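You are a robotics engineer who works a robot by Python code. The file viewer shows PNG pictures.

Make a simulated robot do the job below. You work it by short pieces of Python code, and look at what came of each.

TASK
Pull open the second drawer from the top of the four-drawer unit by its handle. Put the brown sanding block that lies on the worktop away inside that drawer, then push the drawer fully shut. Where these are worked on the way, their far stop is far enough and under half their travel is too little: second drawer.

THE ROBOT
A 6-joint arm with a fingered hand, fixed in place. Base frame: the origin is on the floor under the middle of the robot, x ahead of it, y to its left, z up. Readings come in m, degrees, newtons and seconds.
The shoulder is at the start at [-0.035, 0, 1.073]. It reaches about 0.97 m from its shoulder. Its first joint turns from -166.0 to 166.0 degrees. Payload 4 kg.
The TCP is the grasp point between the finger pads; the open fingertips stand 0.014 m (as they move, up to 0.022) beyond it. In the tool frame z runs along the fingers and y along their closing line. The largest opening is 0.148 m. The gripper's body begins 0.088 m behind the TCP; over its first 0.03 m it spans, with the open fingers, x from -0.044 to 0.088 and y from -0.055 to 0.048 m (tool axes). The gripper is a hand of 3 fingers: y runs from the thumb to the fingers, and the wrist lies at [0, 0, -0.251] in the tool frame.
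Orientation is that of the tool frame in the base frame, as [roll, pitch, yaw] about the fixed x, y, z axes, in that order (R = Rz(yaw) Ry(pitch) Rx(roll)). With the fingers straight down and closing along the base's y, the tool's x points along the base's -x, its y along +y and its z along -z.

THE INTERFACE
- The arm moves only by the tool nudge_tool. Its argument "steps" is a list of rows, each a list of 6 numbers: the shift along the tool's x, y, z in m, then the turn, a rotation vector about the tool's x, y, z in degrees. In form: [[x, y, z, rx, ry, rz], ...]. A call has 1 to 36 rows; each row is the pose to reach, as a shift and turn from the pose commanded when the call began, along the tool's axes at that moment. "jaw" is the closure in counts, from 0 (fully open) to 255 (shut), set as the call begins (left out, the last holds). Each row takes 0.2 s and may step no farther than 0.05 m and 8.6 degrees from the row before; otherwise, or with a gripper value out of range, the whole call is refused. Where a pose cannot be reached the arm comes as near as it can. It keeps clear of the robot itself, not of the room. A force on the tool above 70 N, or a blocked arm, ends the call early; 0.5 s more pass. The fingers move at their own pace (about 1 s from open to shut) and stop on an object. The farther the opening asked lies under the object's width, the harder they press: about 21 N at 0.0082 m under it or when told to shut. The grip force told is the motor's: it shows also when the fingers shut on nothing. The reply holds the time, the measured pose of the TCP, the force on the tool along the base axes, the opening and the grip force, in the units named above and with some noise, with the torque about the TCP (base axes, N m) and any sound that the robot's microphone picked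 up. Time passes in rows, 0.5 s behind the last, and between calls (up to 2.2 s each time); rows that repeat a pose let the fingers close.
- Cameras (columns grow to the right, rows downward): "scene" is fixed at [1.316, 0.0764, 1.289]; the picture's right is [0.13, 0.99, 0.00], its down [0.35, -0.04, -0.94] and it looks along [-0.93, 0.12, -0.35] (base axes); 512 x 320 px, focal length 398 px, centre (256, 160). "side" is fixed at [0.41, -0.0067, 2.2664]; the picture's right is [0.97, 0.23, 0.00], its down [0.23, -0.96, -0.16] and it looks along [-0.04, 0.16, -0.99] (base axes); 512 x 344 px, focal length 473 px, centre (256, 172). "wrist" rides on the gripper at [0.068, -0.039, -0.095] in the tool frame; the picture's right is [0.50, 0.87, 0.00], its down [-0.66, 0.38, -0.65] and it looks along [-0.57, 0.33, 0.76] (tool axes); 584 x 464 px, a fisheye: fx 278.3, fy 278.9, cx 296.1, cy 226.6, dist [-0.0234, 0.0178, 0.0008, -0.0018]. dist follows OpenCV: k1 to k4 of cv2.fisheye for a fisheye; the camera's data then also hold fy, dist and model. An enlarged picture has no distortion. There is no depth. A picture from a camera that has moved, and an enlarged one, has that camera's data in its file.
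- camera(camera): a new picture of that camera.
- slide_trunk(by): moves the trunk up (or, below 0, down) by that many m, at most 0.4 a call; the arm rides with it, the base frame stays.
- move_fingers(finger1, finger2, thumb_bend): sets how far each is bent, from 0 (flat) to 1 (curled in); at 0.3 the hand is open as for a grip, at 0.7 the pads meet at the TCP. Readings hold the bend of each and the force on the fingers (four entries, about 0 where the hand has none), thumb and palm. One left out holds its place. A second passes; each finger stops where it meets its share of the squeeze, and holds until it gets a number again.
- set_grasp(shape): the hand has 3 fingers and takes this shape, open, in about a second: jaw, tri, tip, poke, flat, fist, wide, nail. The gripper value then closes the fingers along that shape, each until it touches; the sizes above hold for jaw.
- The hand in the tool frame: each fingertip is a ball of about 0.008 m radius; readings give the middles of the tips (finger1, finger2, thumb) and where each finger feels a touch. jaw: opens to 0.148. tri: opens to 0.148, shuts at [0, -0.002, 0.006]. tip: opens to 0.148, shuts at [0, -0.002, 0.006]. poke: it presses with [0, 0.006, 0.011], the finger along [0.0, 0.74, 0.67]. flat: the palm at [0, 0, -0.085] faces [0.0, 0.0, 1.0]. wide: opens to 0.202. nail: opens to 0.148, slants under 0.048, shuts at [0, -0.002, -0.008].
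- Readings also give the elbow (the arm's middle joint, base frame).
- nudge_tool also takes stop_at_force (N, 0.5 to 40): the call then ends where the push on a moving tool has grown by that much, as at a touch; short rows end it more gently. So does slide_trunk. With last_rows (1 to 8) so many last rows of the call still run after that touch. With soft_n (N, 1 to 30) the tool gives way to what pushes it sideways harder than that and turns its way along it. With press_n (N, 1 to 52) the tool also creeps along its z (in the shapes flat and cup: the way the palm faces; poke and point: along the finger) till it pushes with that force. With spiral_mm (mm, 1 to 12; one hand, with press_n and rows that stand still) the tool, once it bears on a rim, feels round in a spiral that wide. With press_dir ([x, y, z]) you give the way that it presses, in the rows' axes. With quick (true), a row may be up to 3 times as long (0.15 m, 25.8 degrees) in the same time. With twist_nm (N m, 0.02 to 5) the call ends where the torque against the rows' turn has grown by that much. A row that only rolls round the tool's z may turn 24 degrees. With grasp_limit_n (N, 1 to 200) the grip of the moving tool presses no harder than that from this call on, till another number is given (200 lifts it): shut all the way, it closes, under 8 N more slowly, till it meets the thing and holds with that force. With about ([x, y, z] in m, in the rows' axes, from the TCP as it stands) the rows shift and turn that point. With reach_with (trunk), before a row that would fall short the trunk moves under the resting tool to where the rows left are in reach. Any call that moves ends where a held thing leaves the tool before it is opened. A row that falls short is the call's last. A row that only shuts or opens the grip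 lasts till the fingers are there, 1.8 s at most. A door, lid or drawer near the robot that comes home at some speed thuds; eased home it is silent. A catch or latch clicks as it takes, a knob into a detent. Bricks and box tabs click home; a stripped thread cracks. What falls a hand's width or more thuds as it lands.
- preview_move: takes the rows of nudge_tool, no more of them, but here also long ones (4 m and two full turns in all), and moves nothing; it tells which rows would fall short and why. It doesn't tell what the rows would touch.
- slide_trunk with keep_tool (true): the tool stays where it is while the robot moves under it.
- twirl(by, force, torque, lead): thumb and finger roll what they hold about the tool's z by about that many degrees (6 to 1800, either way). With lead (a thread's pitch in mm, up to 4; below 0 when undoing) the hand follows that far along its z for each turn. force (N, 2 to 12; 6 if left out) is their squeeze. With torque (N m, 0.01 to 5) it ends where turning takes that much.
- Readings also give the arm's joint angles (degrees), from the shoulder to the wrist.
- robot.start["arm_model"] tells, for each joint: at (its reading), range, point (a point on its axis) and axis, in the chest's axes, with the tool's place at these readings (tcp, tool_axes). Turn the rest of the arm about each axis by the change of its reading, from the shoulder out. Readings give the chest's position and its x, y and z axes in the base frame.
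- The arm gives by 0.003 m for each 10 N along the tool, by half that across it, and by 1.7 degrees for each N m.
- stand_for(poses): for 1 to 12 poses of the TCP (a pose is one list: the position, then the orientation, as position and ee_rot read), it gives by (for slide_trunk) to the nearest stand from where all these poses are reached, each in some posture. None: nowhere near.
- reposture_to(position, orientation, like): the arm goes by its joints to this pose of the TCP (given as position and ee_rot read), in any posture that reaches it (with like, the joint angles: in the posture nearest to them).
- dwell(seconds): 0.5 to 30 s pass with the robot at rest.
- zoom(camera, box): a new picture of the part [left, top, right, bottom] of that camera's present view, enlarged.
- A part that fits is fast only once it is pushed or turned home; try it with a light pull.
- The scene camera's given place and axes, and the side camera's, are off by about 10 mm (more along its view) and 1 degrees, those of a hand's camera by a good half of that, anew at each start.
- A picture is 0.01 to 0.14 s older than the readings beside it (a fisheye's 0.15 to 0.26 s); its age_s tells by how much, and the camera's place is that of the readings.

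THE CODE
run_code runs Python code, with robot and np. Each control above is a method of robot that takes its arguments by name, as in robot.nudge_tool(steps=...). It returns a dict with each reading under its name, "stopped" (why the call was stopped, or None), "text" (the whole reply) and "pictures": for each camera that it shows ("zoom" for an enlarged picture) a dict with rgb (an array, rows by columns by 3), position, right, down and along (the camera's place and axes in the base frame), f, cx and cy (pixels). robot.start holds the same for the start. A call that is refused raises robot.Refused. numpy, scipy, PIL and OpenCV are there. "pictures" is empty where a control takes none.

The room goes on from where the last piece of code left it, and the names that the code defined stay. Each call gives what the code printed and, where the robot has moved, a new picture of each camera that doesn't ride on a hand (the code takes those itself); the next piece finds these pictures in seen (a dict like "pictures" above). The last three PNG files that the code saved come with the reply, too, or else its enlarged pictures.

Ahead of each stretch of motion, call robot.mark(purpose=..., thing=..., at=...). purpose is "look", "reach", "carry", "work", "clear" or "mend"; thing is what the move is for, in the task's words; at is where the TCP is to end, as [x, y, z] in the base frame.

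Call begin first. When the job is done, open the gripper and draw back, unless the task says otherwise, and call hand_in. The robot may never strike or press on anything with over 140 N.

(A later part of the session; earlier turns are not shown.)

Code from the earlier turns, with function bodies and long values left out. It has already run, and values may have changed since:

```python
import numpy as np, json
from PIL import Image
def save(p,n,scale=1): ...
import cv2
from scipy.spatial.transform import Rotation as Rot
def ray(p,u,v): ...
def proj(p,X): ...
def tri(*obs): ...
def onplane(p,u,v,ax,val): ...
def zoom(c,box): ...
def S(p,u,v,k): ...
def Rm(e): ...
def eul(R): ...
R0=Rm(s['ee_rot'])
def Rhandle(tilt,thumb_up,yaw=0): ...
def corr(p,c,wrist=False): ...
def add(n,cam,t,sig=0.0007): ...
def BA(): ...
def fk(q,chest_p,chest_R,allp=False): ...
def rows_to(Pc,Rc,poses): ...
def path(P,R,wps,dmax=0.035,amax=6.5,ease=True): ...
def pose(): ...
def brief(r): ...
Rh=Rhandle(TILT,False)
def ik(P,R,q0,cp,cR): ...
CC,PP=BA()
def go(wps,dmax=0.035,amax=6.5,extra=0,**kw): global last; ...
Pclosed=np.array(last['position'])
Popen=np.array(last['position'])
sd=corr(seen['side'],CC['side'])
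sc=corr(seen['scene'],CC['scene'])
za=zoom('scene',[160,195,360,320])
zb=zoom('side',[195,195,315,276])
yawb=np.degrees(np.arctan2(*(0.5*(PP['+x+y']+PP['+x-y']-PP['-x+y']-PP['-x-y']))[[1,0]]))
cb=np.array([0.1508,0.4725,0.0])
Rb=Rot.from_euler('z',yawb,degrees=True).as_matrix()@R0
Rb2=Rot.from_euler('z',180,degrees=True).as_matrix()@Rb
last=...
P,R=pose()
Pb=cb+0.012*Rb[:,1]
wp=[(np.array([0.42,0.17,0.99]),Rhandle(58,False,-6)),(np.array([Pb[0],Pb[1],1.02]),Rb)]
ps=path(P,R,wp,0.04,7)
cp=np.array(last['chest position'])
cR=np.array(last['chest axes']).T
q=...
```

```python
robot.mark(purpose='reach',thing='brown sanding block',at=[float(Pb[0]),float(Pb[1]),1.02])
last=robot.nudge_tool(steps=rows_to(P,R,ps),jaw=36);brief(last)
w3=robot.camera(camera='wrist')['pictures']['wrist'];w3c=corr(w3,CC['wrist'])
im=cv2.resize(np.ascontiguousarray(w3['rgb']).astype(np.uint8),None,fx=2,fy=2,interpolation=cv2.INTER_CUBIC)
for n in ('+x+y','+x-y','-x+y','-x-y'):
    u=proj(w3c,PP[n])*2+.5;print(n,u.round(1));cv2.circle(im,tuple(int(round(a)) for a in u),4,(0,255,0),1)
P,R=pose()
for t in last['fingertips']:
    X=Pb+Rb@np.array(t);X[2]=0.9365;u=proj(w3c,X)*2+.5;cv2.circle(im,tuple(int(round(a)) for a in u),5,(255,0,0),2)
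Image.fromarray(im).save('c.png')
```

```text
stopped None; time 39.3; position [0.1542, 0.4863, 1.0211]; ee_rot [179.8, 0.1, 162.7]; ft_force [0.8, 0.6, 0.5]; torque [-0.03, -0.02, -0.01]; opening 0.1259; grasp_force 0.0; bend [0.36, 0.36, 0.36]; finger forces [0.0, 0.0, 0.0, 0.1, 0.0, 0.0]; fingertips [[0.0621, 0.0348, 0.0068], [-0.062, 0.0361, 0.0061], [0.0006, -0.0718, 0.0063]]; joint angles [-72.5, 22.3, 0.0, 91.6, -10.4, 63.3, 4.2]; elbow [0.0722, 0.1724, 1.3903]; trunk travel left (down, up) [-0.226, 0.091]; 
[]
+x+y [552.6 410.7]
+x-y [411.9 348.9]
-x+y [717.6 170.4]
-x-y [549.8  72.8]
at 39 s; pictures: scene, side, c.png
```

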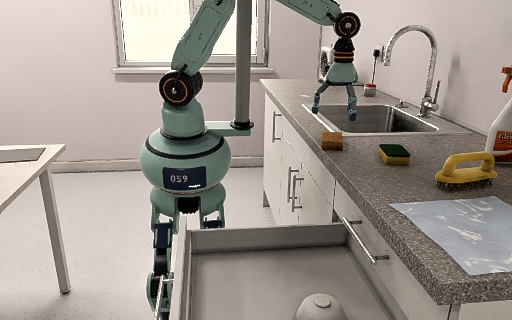

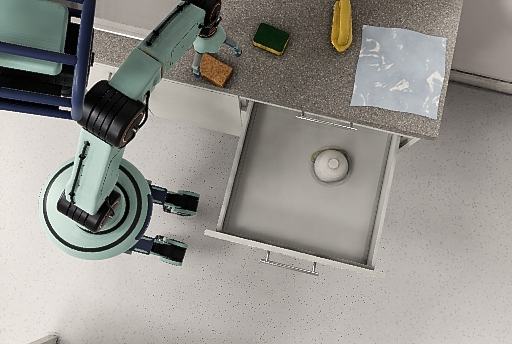

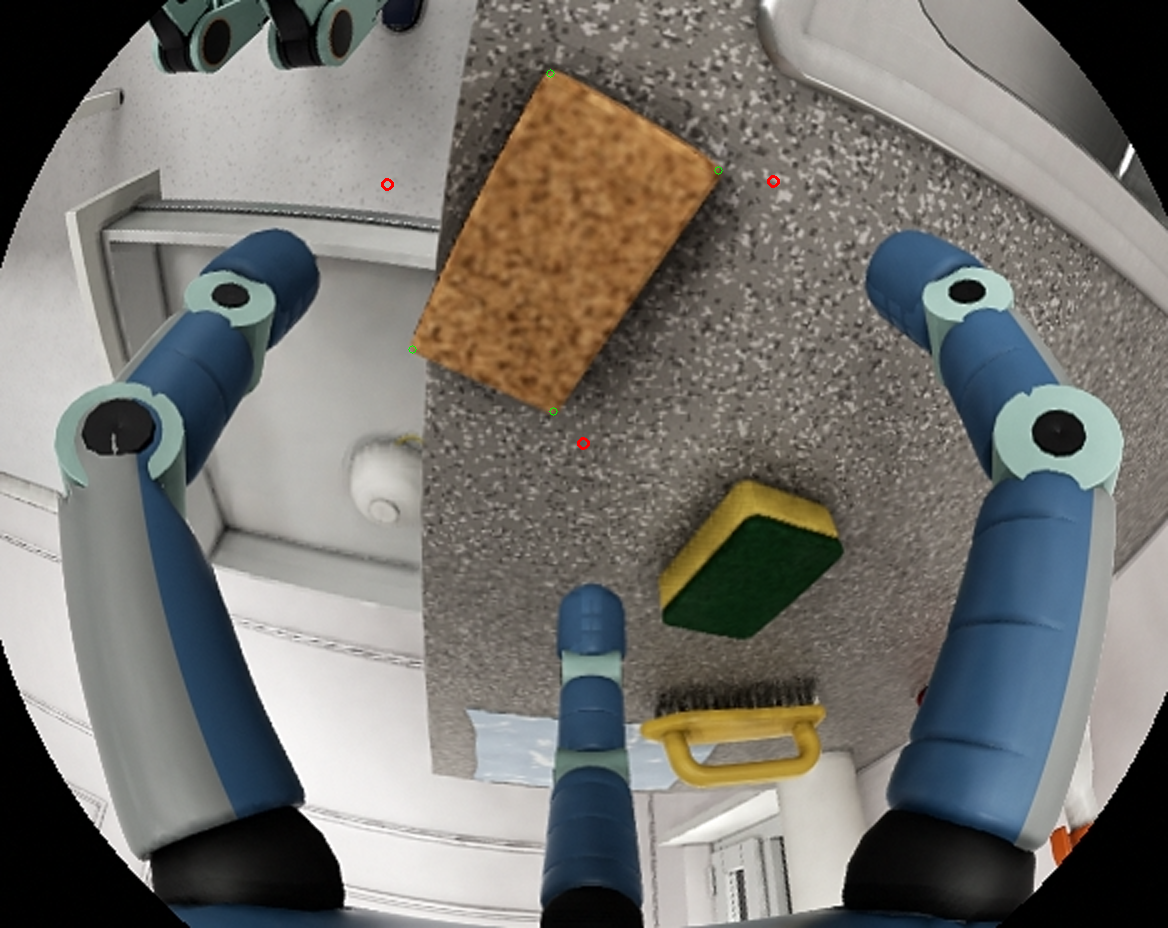

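```python
Pb=cb+0.014*Rb[:,1];Pb[2]=0.928
robot.mark(purpose='reach',thing='brown sanding block',at=[float(a) for a in Pb])
go([(Pb,Rb)],dmax=0.02)
if not last['stopped'] and np.linalg.norm(last['ft_force'])<3:
    last=robot.nudge_tool(steps=[[0]*6],jaw=255,grasp_limit_n=14);brief(last);print(last['text'])
save(robot.camera(camera='wrist')['pictures']['wrist'],'c.png',1.5)
save(zoom('scene',[285,105,381,165]),'a.png',2)
```

```text
stopped None; time 41.3; position [0.1563, 0.4851, 0.9279]; ee_rot [179.8, 0.1, 162.7]; ft_force [0.2, -0.3, -0.5]; torque [0.03, 0.0, -0.01]; opening 0.1259; grasp_force 0.1; bend [0.36, 0.36, 0.36]; finger forces [0.0, 0.0, 0.0, 0.0, 0.0, 0.1]; fingertips [[0.0621, 0.0348, 0.0068], [-0.062, 0.0361, 0.0061], [0.0006, -0.0718, 0.0063]]; joint angles [-70.6, 28.8, 0.0, 97.7, -11.8, 50.6, 5.1]; elbow [0.0865, 0.2, 1.3674]; trunk travel left (down, up) [-0.226, 0.091]; 
[]
stopped None; time 45.8; position [0.1563, 0.4853, 0.9282]; ee_rot [179.7, 0.1, 162.7]; ft_force [-0.2, -0.2, -0.1]; torque [0.05, 0.0, 0.0]; opening 0.0574; grasp_force 0.1; bend [0.66, 0.67, 0.39]; finger forces [1.1, 0.7, 0.1, 0.0, 1.7, 0.1]; fingertips [[0.0114, 0.0078, 0.0068], [-0.0112, 0.0075, 0.0072], [0.0004, -0.0706, 0.0056]]; joint angles [-70.6, 28.7, 0.0, 97.8, -11.8, 50.6, 5.1]; elbow [0.0865, 0.2, 1.3674]; trunk travel left (down, up) [-0.226, 0.091]; 
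[]
time: 45.8
position: [0.1563, 0.4853, 0.9282]
ee_rot: [179.7, 0.1, 162.7]
ft_force: [-0.2, -0.2, -0.1]
mean force: [-0.03, 0.2, 0.02]
torque: [0.05, 0.0, 0.0]
opening: 0.0574
grasp_force: 0.1
shape: jaw
bend: [0.66, 0.67, 0.39]
finger forces: [1.1, 0.7, 0.1, 0.0, 1.7, 0.1]
fingertips: [[0.0114, 0.0078, 0.0068], [-0.0112, 0.0075, 0.0072], [0.0004, -0.0706, 0.0056]]
touch: [[0.0118, 0.0009, 0.0071], [-0.0113, 0.0002, 0.0063], [-0.0003, -0.0608, -0.013]]
joint angles: [-70.6, 28.7, 0.0, 97.8, -11.8, 50.6, 5.1]
elbow: [0.0865, 0.2, 1.3674]
joints allow a turn about the tool's z of: [160.0, -170.0]
trunk travel left (down, up): [-0.226, 0.091]
chest position: [-0.063, -0.0002, 1.0787]
chest axes: [[0.9857, 0.0, -0.1682], [0.0, 1.0, 0.0], [0.1682, 0.0, 0.9857]]
at 46 s; pictures: scene, side, c.png, a.png
```

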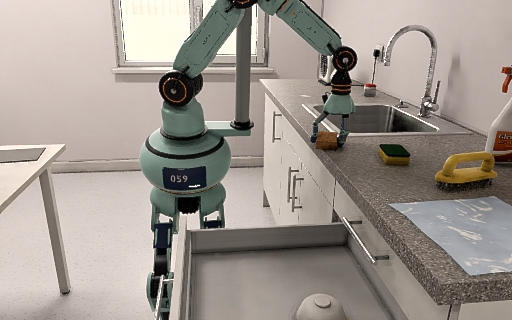

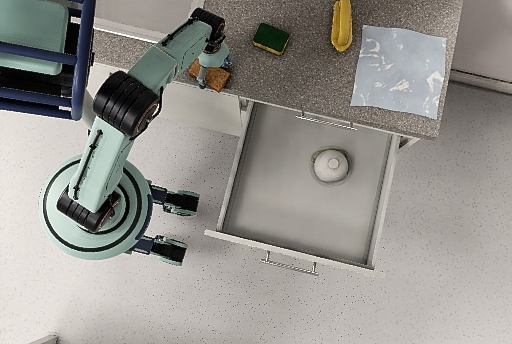

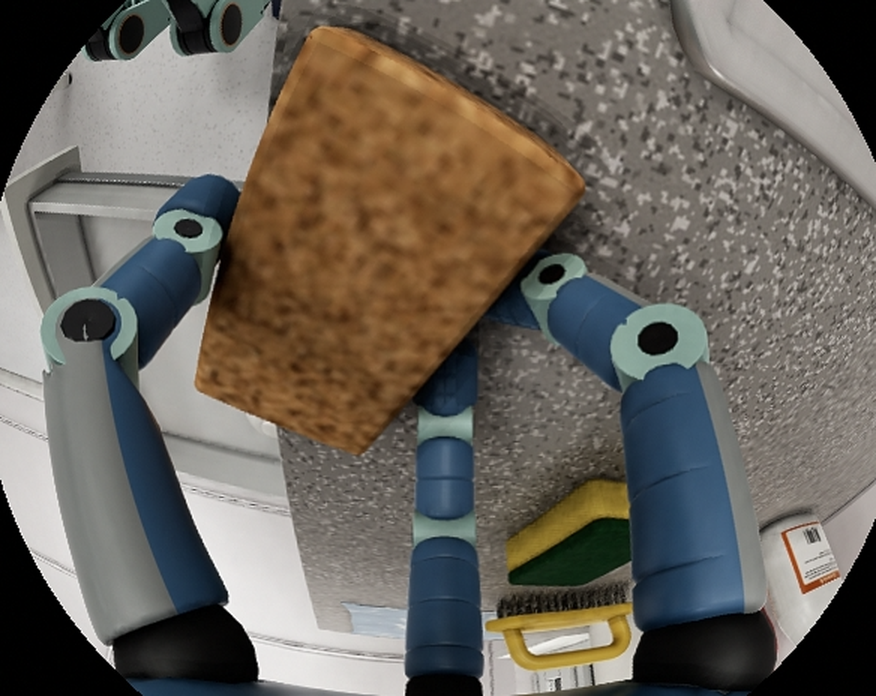

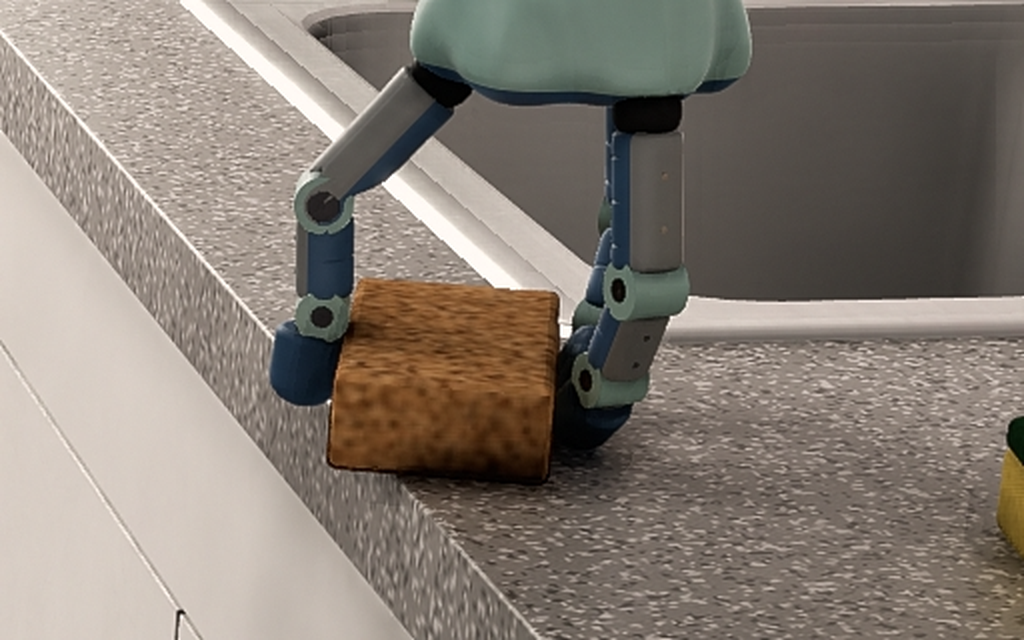

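```python
last=robot.dwell(seconds=0.5);print(last['text'])
save(zoom('scene',[285,105,381,165]),'a.png',2)
```

```text
time: 46.3
position: [0.1552, 0.4861, 0.9271]
ee_rot: [179.7, 0.1, 162.7]
ft_force: [1.0, 0.0, 1.8]
mean force: [0.23, -0.11, 0.44]
torque: [-0.01, 0.02, 0.01]
opening: 0.0553
grasp_force: 11.0
shape: jaw
bend: [0.69, 0.67, 0.39]
finger forces: [2.9, 0.0, 0.1, 0.0, 3.5, 0.0]
fingertips: [[0.0073, 0.0065, 0.0073], [-0.0122, 0.0065, 0.006], [0.0006, -0.0708, 0.0064]]
touch: [[0.0069, 0.0008, 0.0069], -, [-0.0004, -0.0619, -0.0144]]
joint angles: [-70.6, 28.7, 0.0, 97.8, -11.8, 50.6, 5.1]
elbow: [0.0865, 0.2, 1.3674]
trunk travel left (down, up): [-0.226, 0.091]
chest position: [-0.0631, -0.0003, 1.0787]
chest axes: [[0.9858, 0.0, -0.1682], [0.0, 1.0, 0.0001], [0.1682, -0.0001, 0.9858]]
at 46 s; pictures: scene, side, a.png
```

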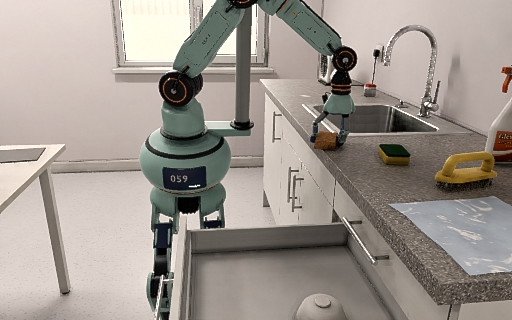

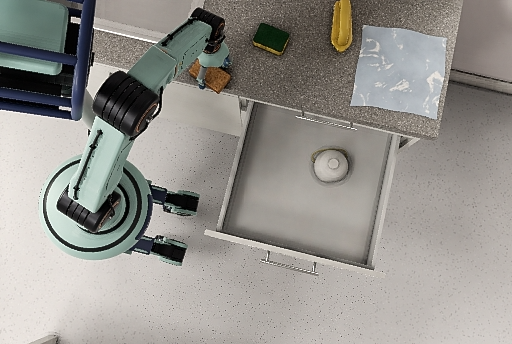

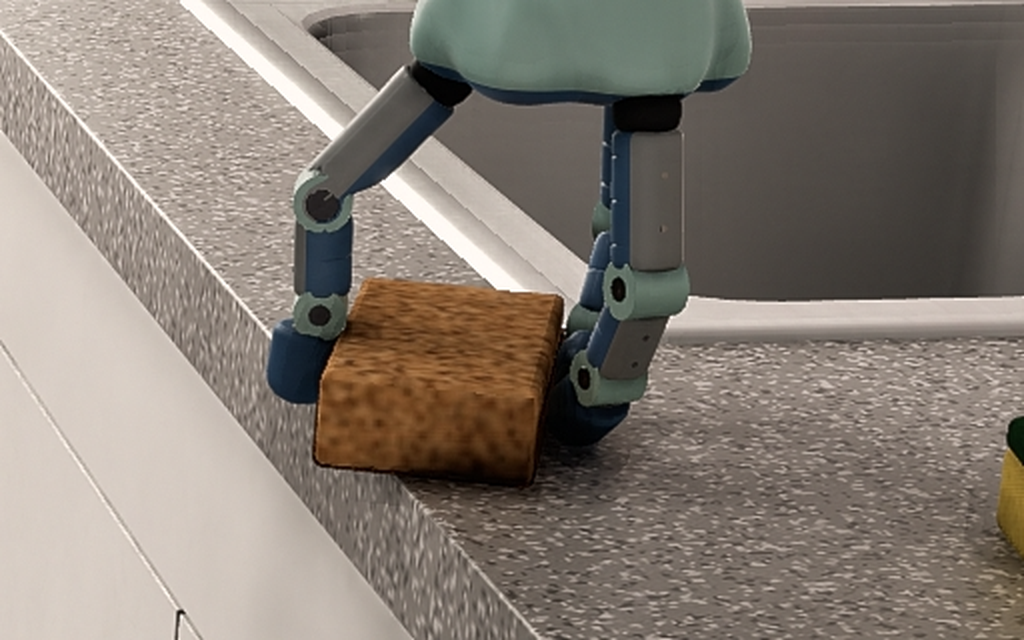

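```python
w4=robot.camera(camera='wrist')['pictures']['wrist'];w4c=corr(w4,CC['wrist']);save(w4,'c.png',2)
zt=zoom('scene',[305,128,345,153]);save(zt,'a.png',2)
zs=zoom('side',[170,40,256,98]);save(zs,'b.png',2)
P,R=pose()
for t in last['fingertips']:
    X=P+R@np.array(t);print(X.round(4),proj(corr(zt,CC['scene']),X)*2+.5,proj(corr(zs,CC['side']),X)*2+.5)
print('edge',proj(corr(zt,CC['scene']),[0.134,0.425,0.911])*2+.5,zt['f'])
```

```text
[0.1502 0.4945 0.9198] [857.0832119 341.8630961] [526.27587174 277.9665616 ]
[0.1688 0.4887 0.9212] [861.01304819 377.80993641] [591.04533747 313.08714011]
[0.1336 0.4187 0.9203] [228.15009121 314.2063917 ] [388.31260219 539.36537108]
edge [273.24863764 385.1819506 ] 5093.8
at 46 s; pictures: c.png, a.png, b.png
```

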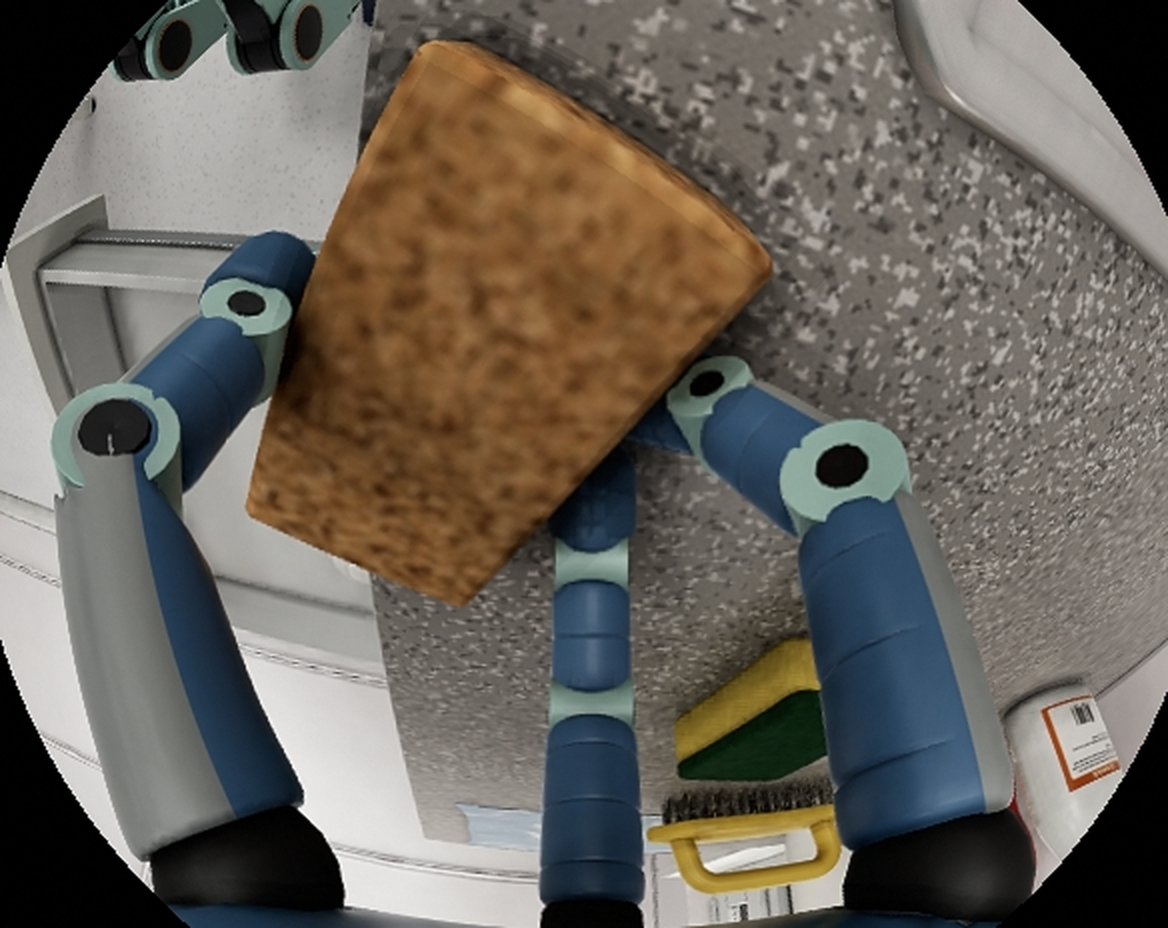

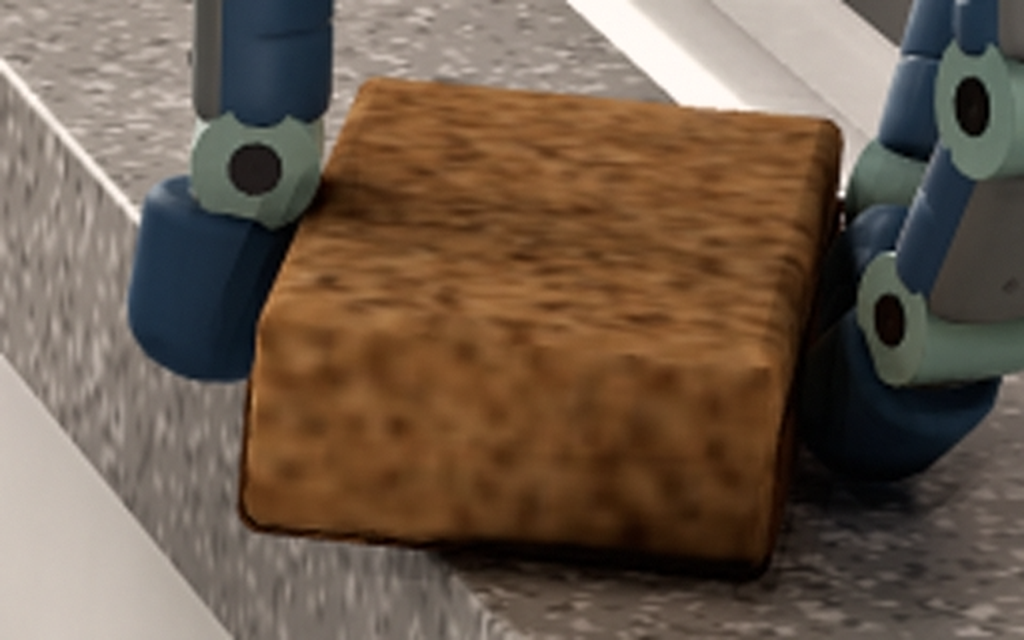

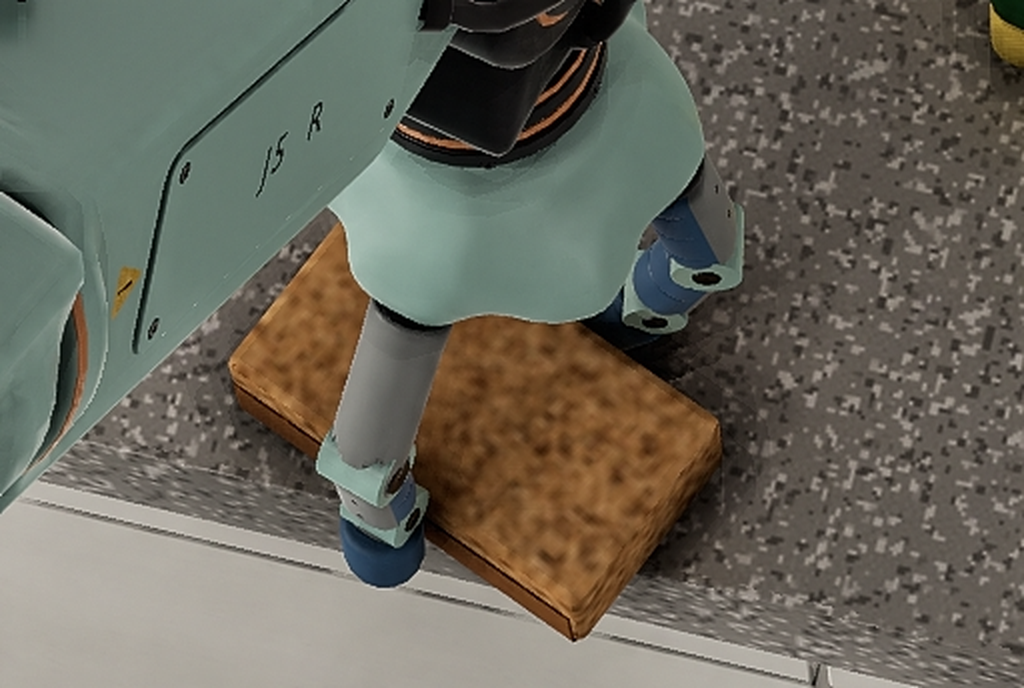

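```python
P,R=pose()
robot.mark(purpose='mend',thing='brown sanding block',at=[float(a) for a in P])
last=robot.nudge_tool(steps=[[0,0,-0.001,0,0,0]]*4,jaw=130,grasp_limit_n=200);print(last['text'])
save(robot.camera(camera='wrist')['pictures']['wrist'],'c.png',1.5)
save(zoom('scene',[295,115,365,159]),'a.png',2)
```

```text
time: 47.6
position: [0.156, 0.4861, 0.929]
ee_rot: [179.8, 0.1, 162.7]
ft_force: [-0.2, -0.7, -0.1]
mean force: [0.02, 0.1, -0.12]
torque: [0.0, 0.04, 0.01]
opening: 0.0716
grasp_force: 15.4
shape: jaw
bend: [0.55, 0.55, 0.48]
finger forces: [8.9, 8.9, 0.0, 0.0, 17.5, 0.1]
fingertips: [[0.0275, 0.024, 0.004], [-0.0294, 0.0233, 0.0041], [-0.0002, -0.0493, 0.0056]]
touch: [[0.0284, 0.0178, 0.0036], [-0.0292, 0.0182, 0.0038], [-0.0004, -0.0443, 0.0058]]
joint angles: [-70.6, 28.6, 0.0, 97.7, -11.8, 50.8, 5.1]
elbow: [0.0874, 0.2007, 1.369]
joints allow a turn about the tool's z of: [160.0, -170.0]
trunk travel left (down, up): [-0.226, 0.091]
chest position: [-0.063, -0.0002, 1.0787]
chest axes: [[0.9857, 0.0, -0.1683], [0.0, 1.0, 0.0], [0.1683, 0.0, 0.9857]]
at 48 s; pictures: scene, side, c.png, a.png
```

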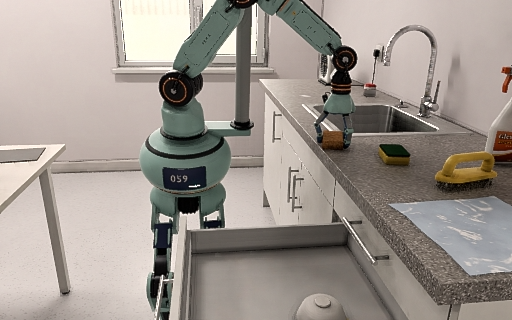

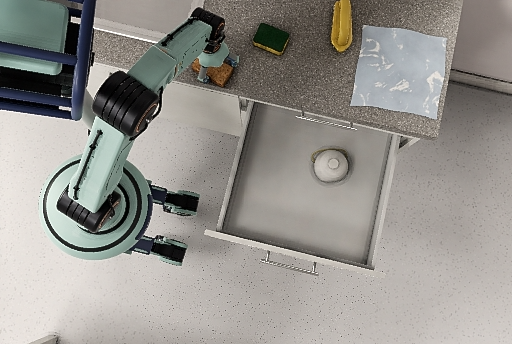

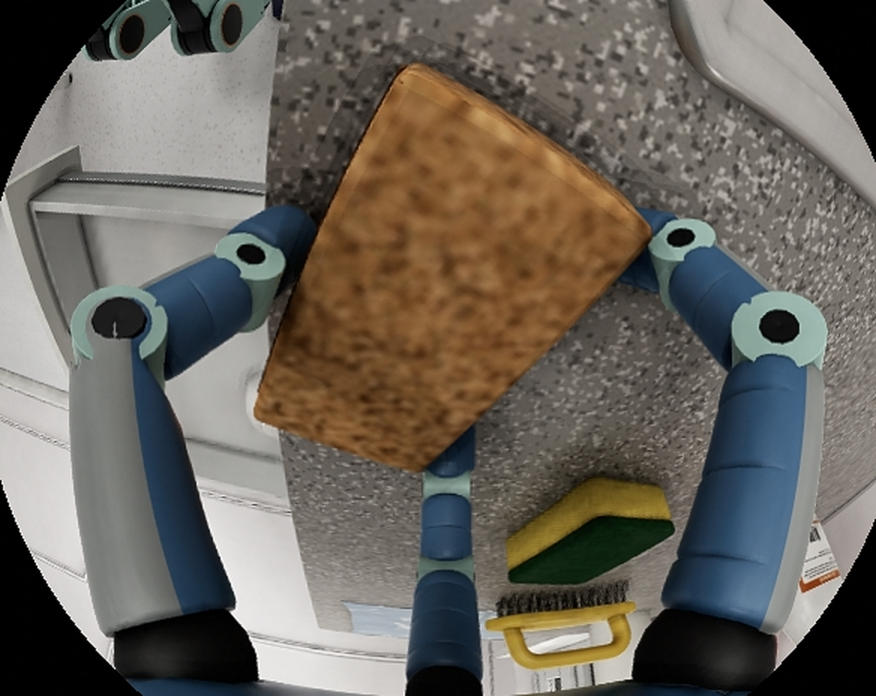

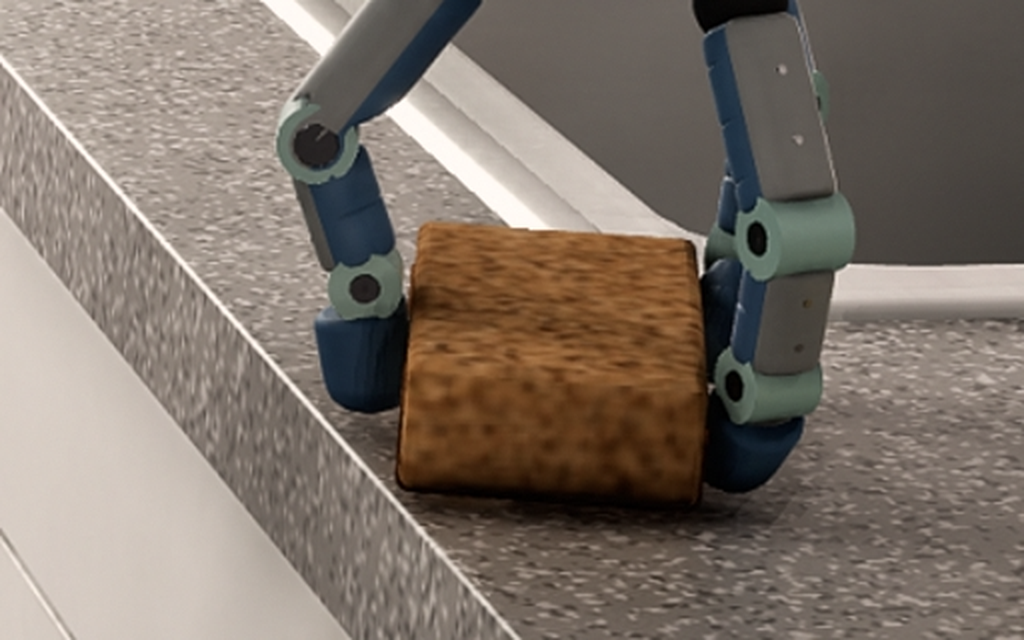

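```python
P,R=pose()
Pd=np.array([0.42,0.18,0.865])
wp=[(P+[0.003,-0.004,0.04],Rb),(np.array([0.235,0.385,0.99]),Rot.from_euler('z',-12,degrees=True).as_matrix()@R0),(np.array([0.36,0.24,0.945]),Rot.from_euler('z',-3,degrees=True).as_matrix()@R0),(Pd,R0)]
ps=path(P,R,wp,0.032,6);print(len(ps),[p.round(3).tolist() for p,_ in ps])
pv=robot.preview_move(steps=rows_to(P,R,ps))['text'];print(pv)
if pv.startswith('every row'):
    robot.mark(purpose='carry',thing='brown sanding block',at=[0.42,0.18,0.635])
    last=robot.nudge_tool(steps=rows_to(P,R,ps));brief(last)
    if not last['stopped'] and last['finger forces'][4]>5:
        last=robot.slide_trunk(by=-0.2);brief(last)
    save(robot.camera(camera='wrist')['pictures']['wrist'],'c.png',1.5)
    zd=zoom('scene',[190,220,350,320]);save(zd,'a.png',2)
```

```text
18 [[0.156, 0.486, 0.94], [0.158, 0.484, 0.962], [0.163, 0.477, 0.974], [0.178, 0.457, 0.982], [0.2, 0.429, 0.987], [0.223, 0.4, 0.99], [0.243, 0.375, 0.99], [0.263, 0.351, 0.987], [0.283, 0.327, 0.982], [0.303, 0.304, 0.975], [0.323, 0.281, 0.966], [0.342, 0.26, 0.956], [0.36, 0.24, 0.945], [0.376, 0.223, 0.931], [0.392, 0.207, 0.911], [0.406, 0.193, 0.889], [0.416, 0.184, 0.873], [0.42, 0.18, 0.865]]
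every row is in reach
fingertips at the last pose, as now bent (base frame): [[0.392, 0.203, 0.861], [0.449, 0.202, 0.861], [0.42, 0.13, 0.859]]
stopped None; time 51.7; position [0.4211, 0.1801, 0.8636]; ee_rot [-179.7, -0.1, 180.0]; ft_force [-0.6, -0.2, -1.4]; torque [0.03, -0.04, 0.0]; opening 0.074; grasp_force 4.8; bend [0.53, 0.53, 0.47]; finger forces [2.4, 2.5, 0.1, 0.1, 4.9, 0.0]; fingertips [[0.0322, 0.0222, 0.0045], [-0.0333, 0.0219, 0.0063], [-0.0001, -0.0503, 0.0062]]; joint angles [-22.2, 25.5, 0.0, 106.6, -6.1, 39.3, -63.1]; elbow [0.1964, 0.0736, 1.3606]; trunk travel left (down, up) [-0.226, 0.091]; 
[]
at 52 s; pictures: scene, side, c.png, a.png
```

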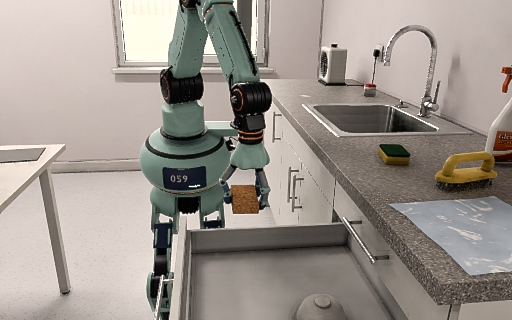

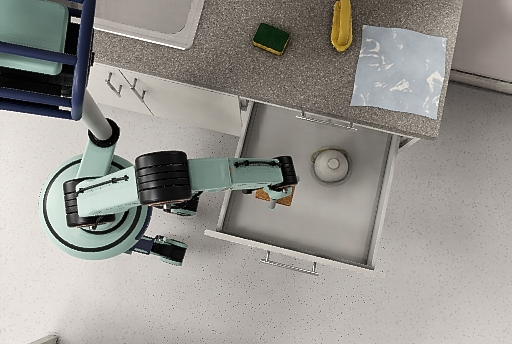

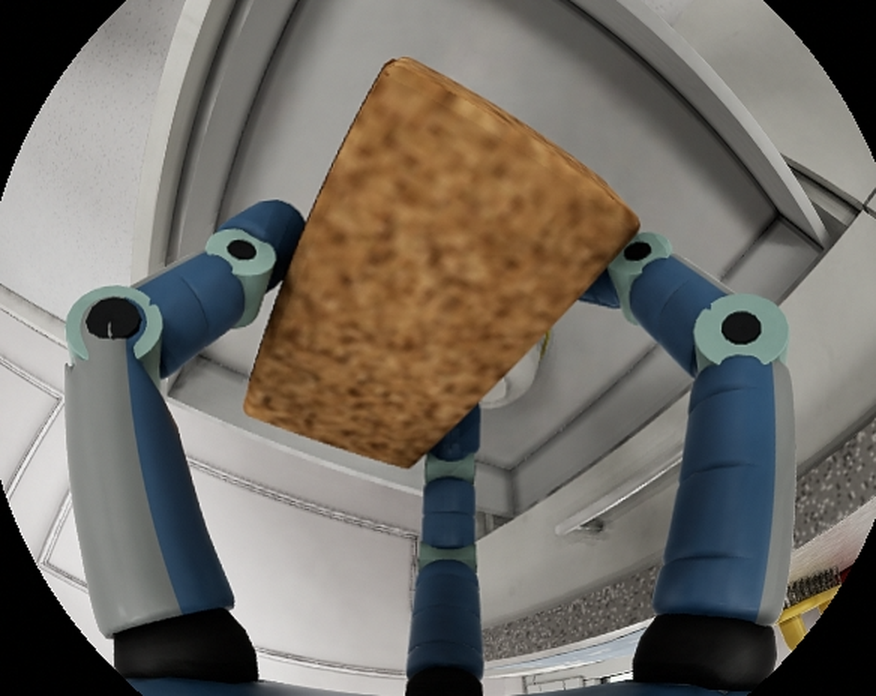

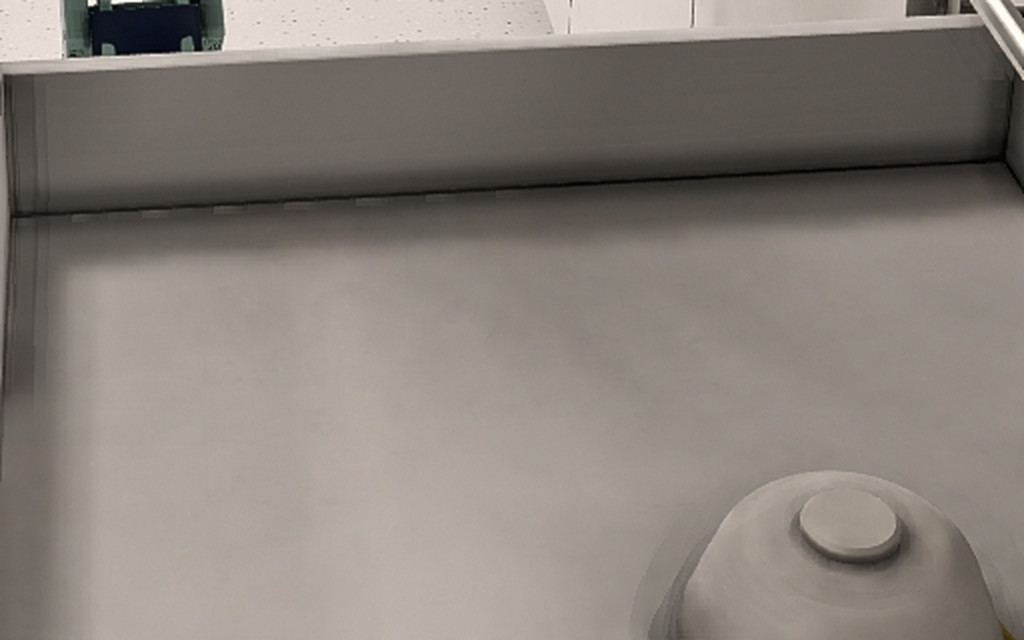

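```python
robot.mark(purpose='carry',thing='brown sanding block',at=[0.42,0.18,0.635])
last=robot.slide_trunk(by=-0.2);brief(last)
if not last['stopped'] and last['finger forces'][4]>2:
    P,R=pose()
    ps=[(np.array([0.42,0.18,z]),R0) for z in np.arange(P[2]-0.004,0.615,-0.004)]
    last=robot.nudge_tool(steps=rows_to(P,R,ps),stop_at_force=2.5);brief(last);print(last['text'])
save(robot.camera(camera='wrist')['pictures']['wrist'],'c.png',1.5)
zd=zoom('scene',[190,235,326,320]);save(zd,'a.png',2)
```

```text
stopped None; time 54.7; position [0.4201, 0.1798, 0.6644]; ee_rot [-179.7, -0.1, 180.0]; ft_force [0.9, 0.7, -0.6]; torque [0.01, 0.01, -0.03]; opening 0.0738; grasp_force 3.2; bend [0.53, 0.53, 0.47]; finger forces [2.2, 2.3, 0.0, 0.1, 4.3, 0.1]; fingertips [[0.0322, 0.0222, 0.0045], [-0.0338, 0.0232, 0.0062], [-0.0001, -0.0503, 0.0062]]; joint angles [-23.7, 19.3, 0.0, 110.4, -9.5, 38.1, -59.2]; elbow [0.2121, 0.0633, 1.1653]; trunk travel left (down, up) [-0.026, 0.291]; 
[]
stopped stopped in row 10: the force on the tool changed by as much as was asked; the commanded pose now lies on the row's line, as far along as the tool got; time 57.3; position [0.4188, 0.1799, 0.6317]; ee_rot [179.8, 0.0, 179.8]; ft_force [-0.5, 0.2, 0.0]; torque [-0.02, -0.03, 0.0]; opening 0.0748; grasp_force 3.0; bend [0.53, 0.52, 0.47]; finger forces [1.9, 2.3, 0.0, 0.1, 4.2, 0.1]; fingertips [[0.0322, 0.0222, 0.0045], [-0.0341, 0.0231, 0.0055], [-0.0001, -0.0503, 0.0062]]; joint angles [-23.1, 23.1, 0.0, 111.1, -9.7, 33.3, -59.2]; elbow [0.2242, 0.0716, 1.15]; trunk travel left (down, up) [-0.026, 0.291]; 
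[]
time: 57.3
position: [0.4188, 0.1799, 0.6317]
ee_rot: [179.8, 0.0, 179.8]
ft_force: [-0.5, 0.2, 0.0]
torque: [-0.02, -0.03, 0.0]
opening: 0.0748
grasp_force: 3.0
shape: jaw
bend: [0.53, 0.52, 0.47]
finger forces: [1.9, 2.3, 0.0, 0.1, 4.2, 0.1]
fingertips: [[0.0322, 0.0222, 0.0045], [-0.0341, 0.0231, 0.0055], [-0.0001, -0.0503, 0.0062]]
touch: [[0.0324, 0.018, 0.0063], [-0.0326, 0.0185, 0.0049], [-0.0003, -0.0439, 0.006]]
joint angles: [-23.1, 23.1, 0.0, 111.1, -9.7, 33.3, -59.2]
elbow: [0.2242, 0.0716, 1.15]
joints allow a turn about the tool's z of: [230.0, -110.0]
trunk travel left (down, up): [-0.026, 0.291]
chest position: [-0.0442, -0.0002, 0.8783]
chest axes: [[0.9702, 0.0, -0.2422], [0.0, 1.0, 0.0], [0.2422, 0.0, 0.9702]]
stopped in row 10: the force on the tool changed by as much as was asked; the commanded pose now lies on the row's line, as far along as the tool got
at 57 s; pictures: scene, side, c.png, a.png
```

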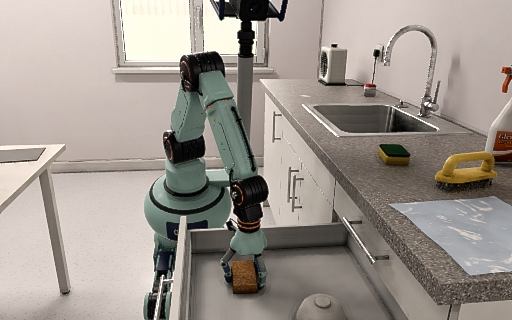

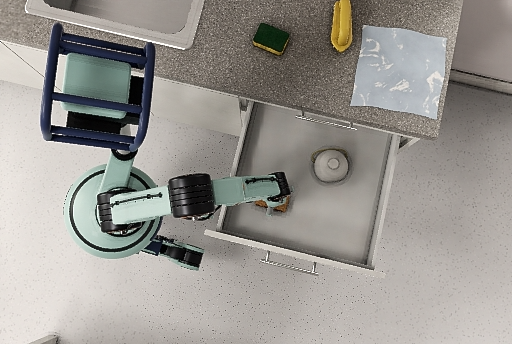

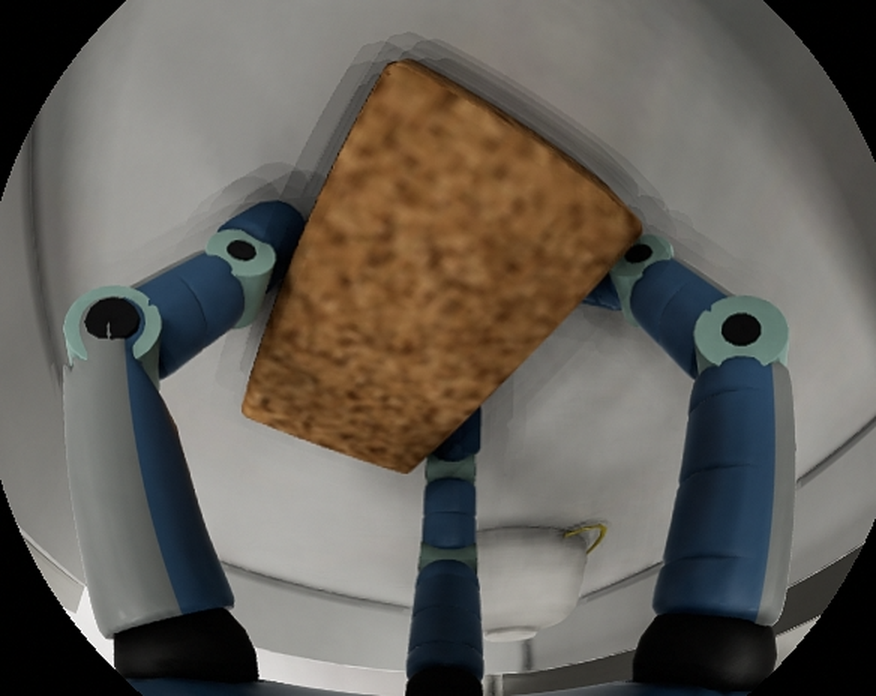

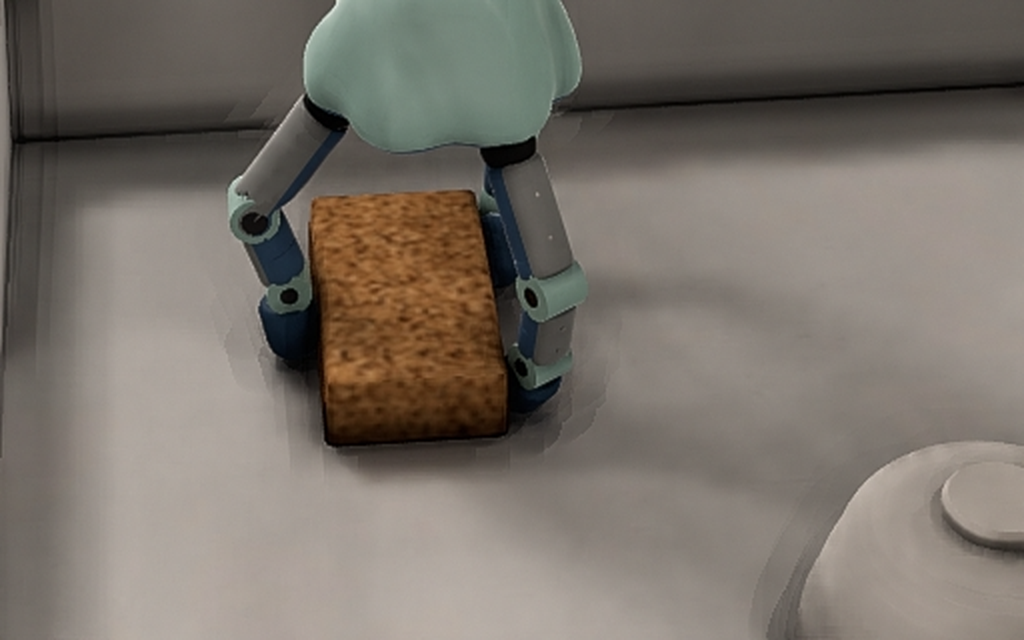

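```python
P,R=pose()
dy=Popen[1]-Pclosed[1];print(dy)
def boxd(X,lo,hi): return np.linalg.norm(np.maximum(0,np.maximum(np.array(lo)-X,X-np.array(hi))))
obst={'front':([0.229,0.467+dy,0.58],[0.827,0.486+dy,0.724]),'bar':([0.428,0.422+dy,0.647],[0.629,0.434+dy,0.659]),'wall':([0.26,0.01,0.6],[0.277,0.5,0.697]),'mask':([0.52,0.26,0.6],[0.66,0.4,0.68])}
r_=0.066
hp=[(np.array([r*np.sin(a),r*np.cos(a),z]),0.012) for a in np.radians([60,-60,180]) for r,z in ((r_,0.004),(r_+.006,-0.02),(r_+.003,-0.045),(0.04,-0.085))]+[(np.array([0.072,-0.042,-0.1]),0.03),(np.array([0,0,-0.12]),0.06),(np.array([0,0,-0.25]),0.06)]
wp=[(np.array([0.42,0.178,0.70]),R0),(np.array([0.445,0.11,0.795]),Rhandle(72,False)),(np.array([0.495,-0.035,0.80]),Rhandle(42,False)),(np.array([0.522,-0.092,0.73]),Rhandle(20,False)),(np.array([0.528,-0.088,0.664]),Rh)]
ps=[(P,R)]*2+path(P,R,wp,0.035,6.5);print(len(ps))
cp=np.array(last['chest position']);cR=np.array(last['chest axes']).T;q=last['joint angles']
for p,Rr in ps:
    q,e=ik(p,Rr,q,cp,cR)
    print(p.round(3),q.round(0),{k:round(min(boxd(p+Rr@h,*b)-rad for h,rad in hp),3) for k,b in obst.items()})
print(robot.preview_move(steps=rows_to(P,R,ps))['text'])
```

```text
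-0.4716
21
[0.419 0.18  0.632] [-23.  23.   0. 111. -10.  33. -59.] {'front': np.float64(0.081), 'bar': np.float64(0.134), 'wall': np.float64(0.048), 'mask': np.float64(0.047)}
[0.419 0.18  0.632] [-23.  23.   0. 111. -10.  33. -59.] {'front': np.float64(0.081), 'bar': np.float64(0.134), 'wall': np.float64(0.048), 'mask': np.float64(0.047)}
[0.419 0.18  0.642] [-23.  22.   0. 111.  -9.  34. -59.] {'front': np.float64(0.081), 'bar': np.float64(0.134), 'wall': np.float64(0.053), 'mask': np.float64(0.047)}
[0.419 0.179 0.664] [-24.  19.   0. 111.  -9.  37. -60.] {'front': np.float64(0.081), 'bar': np.float64(0.135), 'wall': np.float64(0.067), 'mask': np.float64(0.047)}
[0.42  0.178 0.692] [-24.  16.   0. 110.  -9.  41. -60.] {'front': np.float64(0.08), 'bar': np.float64(0.141), 'wall': np.float64(0.07), 'mask': np.float64(0.053)}
[0.422 0.173 0.722] [-22.  12.   0. 110.  -3.  43. -67.] {'front': np.float64(0.075), 'bar': np.float64(0.143), 'wall': np.float64(0.079), 'mask': np.float64(0.067)}
[0.428 0.157 0.755] [-17.   9.   0. 110.   5.  46. -77.] {'front': np.float64(0.067), 'bar': np.float64(0.142), 'wall': np.float64(0.099), 'mask': np.float64(0.097)}
[0.436 0.134 0.782] [-11.   6.   0. 108.  13.  50. -88.] {'front': np.float64(0.057), 'bar': np.float64(0.138), 'wall': np.float64(0.123), 'mask': np.float64(0.131)}
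[0.445 0.11  0.795] [ -5.   6.   0. 107.  21.  54. -98.] {'front': np.float64(0.046), 'bar': np.float64(0.129), 'wall': np.float64(0.14), 'mask': np.float64(0.157)}
[0.454 0.085 0.797] [   2.    7.    0.  106.   29.   57. -109.] {'front': np.float64(0.032), 'bar': np.float64(0.113), 'wall': np.float64(0.15), 'mask': np.float64(0.179)}
[0.464 0.054 0.798] [   9.   10.    0.  104.   36.   63. -119.] {'front': np.float64(0.026), 'bar': np.float64(0.097), 'wall': np.float64(0.161), 'mask': np.float64(0.207)}
[0.475 0.021 0.799] [  16.   14.    0.  100.   41.   69. -126.] {'front': np.float64(0.03), 'bar': np.float64(0.087), 'wall': np.float64(0.172), 'mask': np.float64(0.237)}
[ 0.485 -0.009  0.8  ] [  21.   19.    0.   95.   45.   76. -132.] {'front': np.float64(0.047), 'bar': np.float64(0.082), 'wall': np.float64(0.182), 'mask': np.float64(0.267)}
[ 0.494 -0.034  0.8  ] [  25.   24.    0.   90.   48.   83. -135.] {'front': np.float64(0.063), 'bar': np.float64(0.081), 'wall': np.float64(0.192), 'mask': np.float64(0.291)}
[ 0.503 -0.054  0.793] [  28.   30.    0.   85.   51.   89. -137.] {'front': np.float64(0.075), 'bar': np.float64(0.077), 'wall': np.float64(0.199), 'mask': np.float64(0.31)}
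[ 0.511 -0.074  0.775] [  30.   37.    0.   80.   54.   94. -140.] {'front': np.float64(0.079), 'bar': np.float64(0.067), 'wall': np.float64(0.203), 'mask': np.float64(0.324)}
[ 0.518 -0.088  0.75 ] [  31.   44.    0.   74.   57.   98. -141.] {'front': np.float64(0.073), 'bar': np.float64(0.057), 'wall': np.float64(0.205), 'mask': np.float64(0.333)}
[ 0.523 -0.092  0.724] [  31.   50.    0.   70.   60.  102. -143.] {'front': np.float64(0.067), 'bar': np.float64(0.048), 'wall': np.float64(0.204), 'mask': np.float64(0.333)}
[ 0.526 -0.091  0.697] [  31.   56.    0.   67.   62.  104. -144.] {'front': np.float64(0.062), 'bar': np.float64(0.046), 'wall': np.float64(0.202), 'mask': np.float64(0.33)}
[ 0.528 -0.089  0.675] [  31.   60.    0.   64.   63.  105. -144.] {'front': np.float64(0.061), 'bar': np.float64(0.043), 'wall': np.float64(0.201), 'mask': np.float64(0.327)}
[ 0.528 -0.088  0.664] [  31.   62.    0.   62.   64.  105. -145.] {'front': np.float64(0.061), 'bar': np.float64(0.034), 'wall': np.float64(0.201), 'mask': np.float64(0.326)}
every row is in reach
fingertips at the last pose, as now bent (base frame): [[0.498, -0.079, 0.684], [0.564, -0.078, 0.685], [0.53, -0.093, 0.613]]
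at 57 s; pictures: scene, side
```

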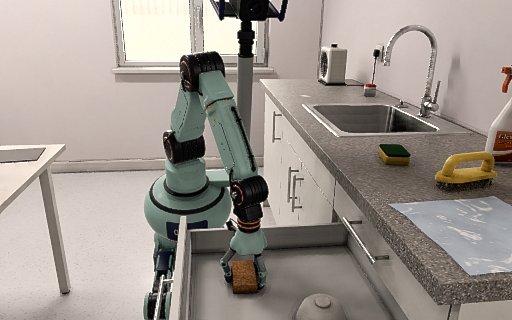

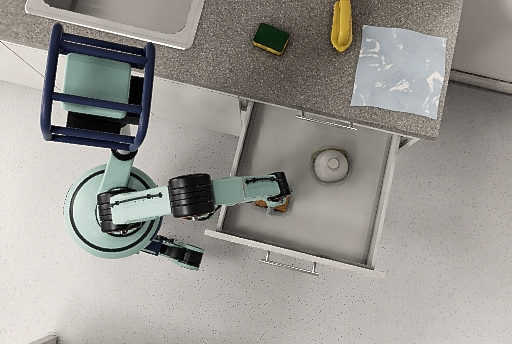

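```python
robot.mark(purpose='clear',thing='brown sanding block',at=[0.528,-0.088,0.664])
last=robot.nudge_tool(steps=rows_to(P,R,[(P,R)]+ps),jaw=55);brief(last)
save(zoom('side',[195,95,415,243]),'a.png',2)
save(robot.camera(camera='wrist')['pictures']['wrist'],'c.png',1.5)
```

```text
stopped None; time 63.2; position [0.5298, -0.0871, 0.6645]; ee_rot [102.2, 0.0, -179.5]; ft_force [0.1, 0.5, 0.1]; torque [0.01, -0.01, -0.02]; opening 0.1156; grasp_force 0.1; bend [0.39, 0.39, 0.39]; finger forces [0.0, 0.0, 0.1, 0.0, 0.0, 0.0]; fingertips [[0.0568, 0.0334, 0.0064], [-0.0569, 0.0327, 0.0052], [0.0001, -0.0662, 0.0057]]; joint angles [30.4, 62.1, 0.0, 61.2, 64.0, 105.5, -144.3]; elbow [0.3107, -0.1743, 0.9375]; trunk travel left (down, up) [-0.026, 0.291]; 
[]
at 63 s; pictures: scene, side, a.png, c.png
```

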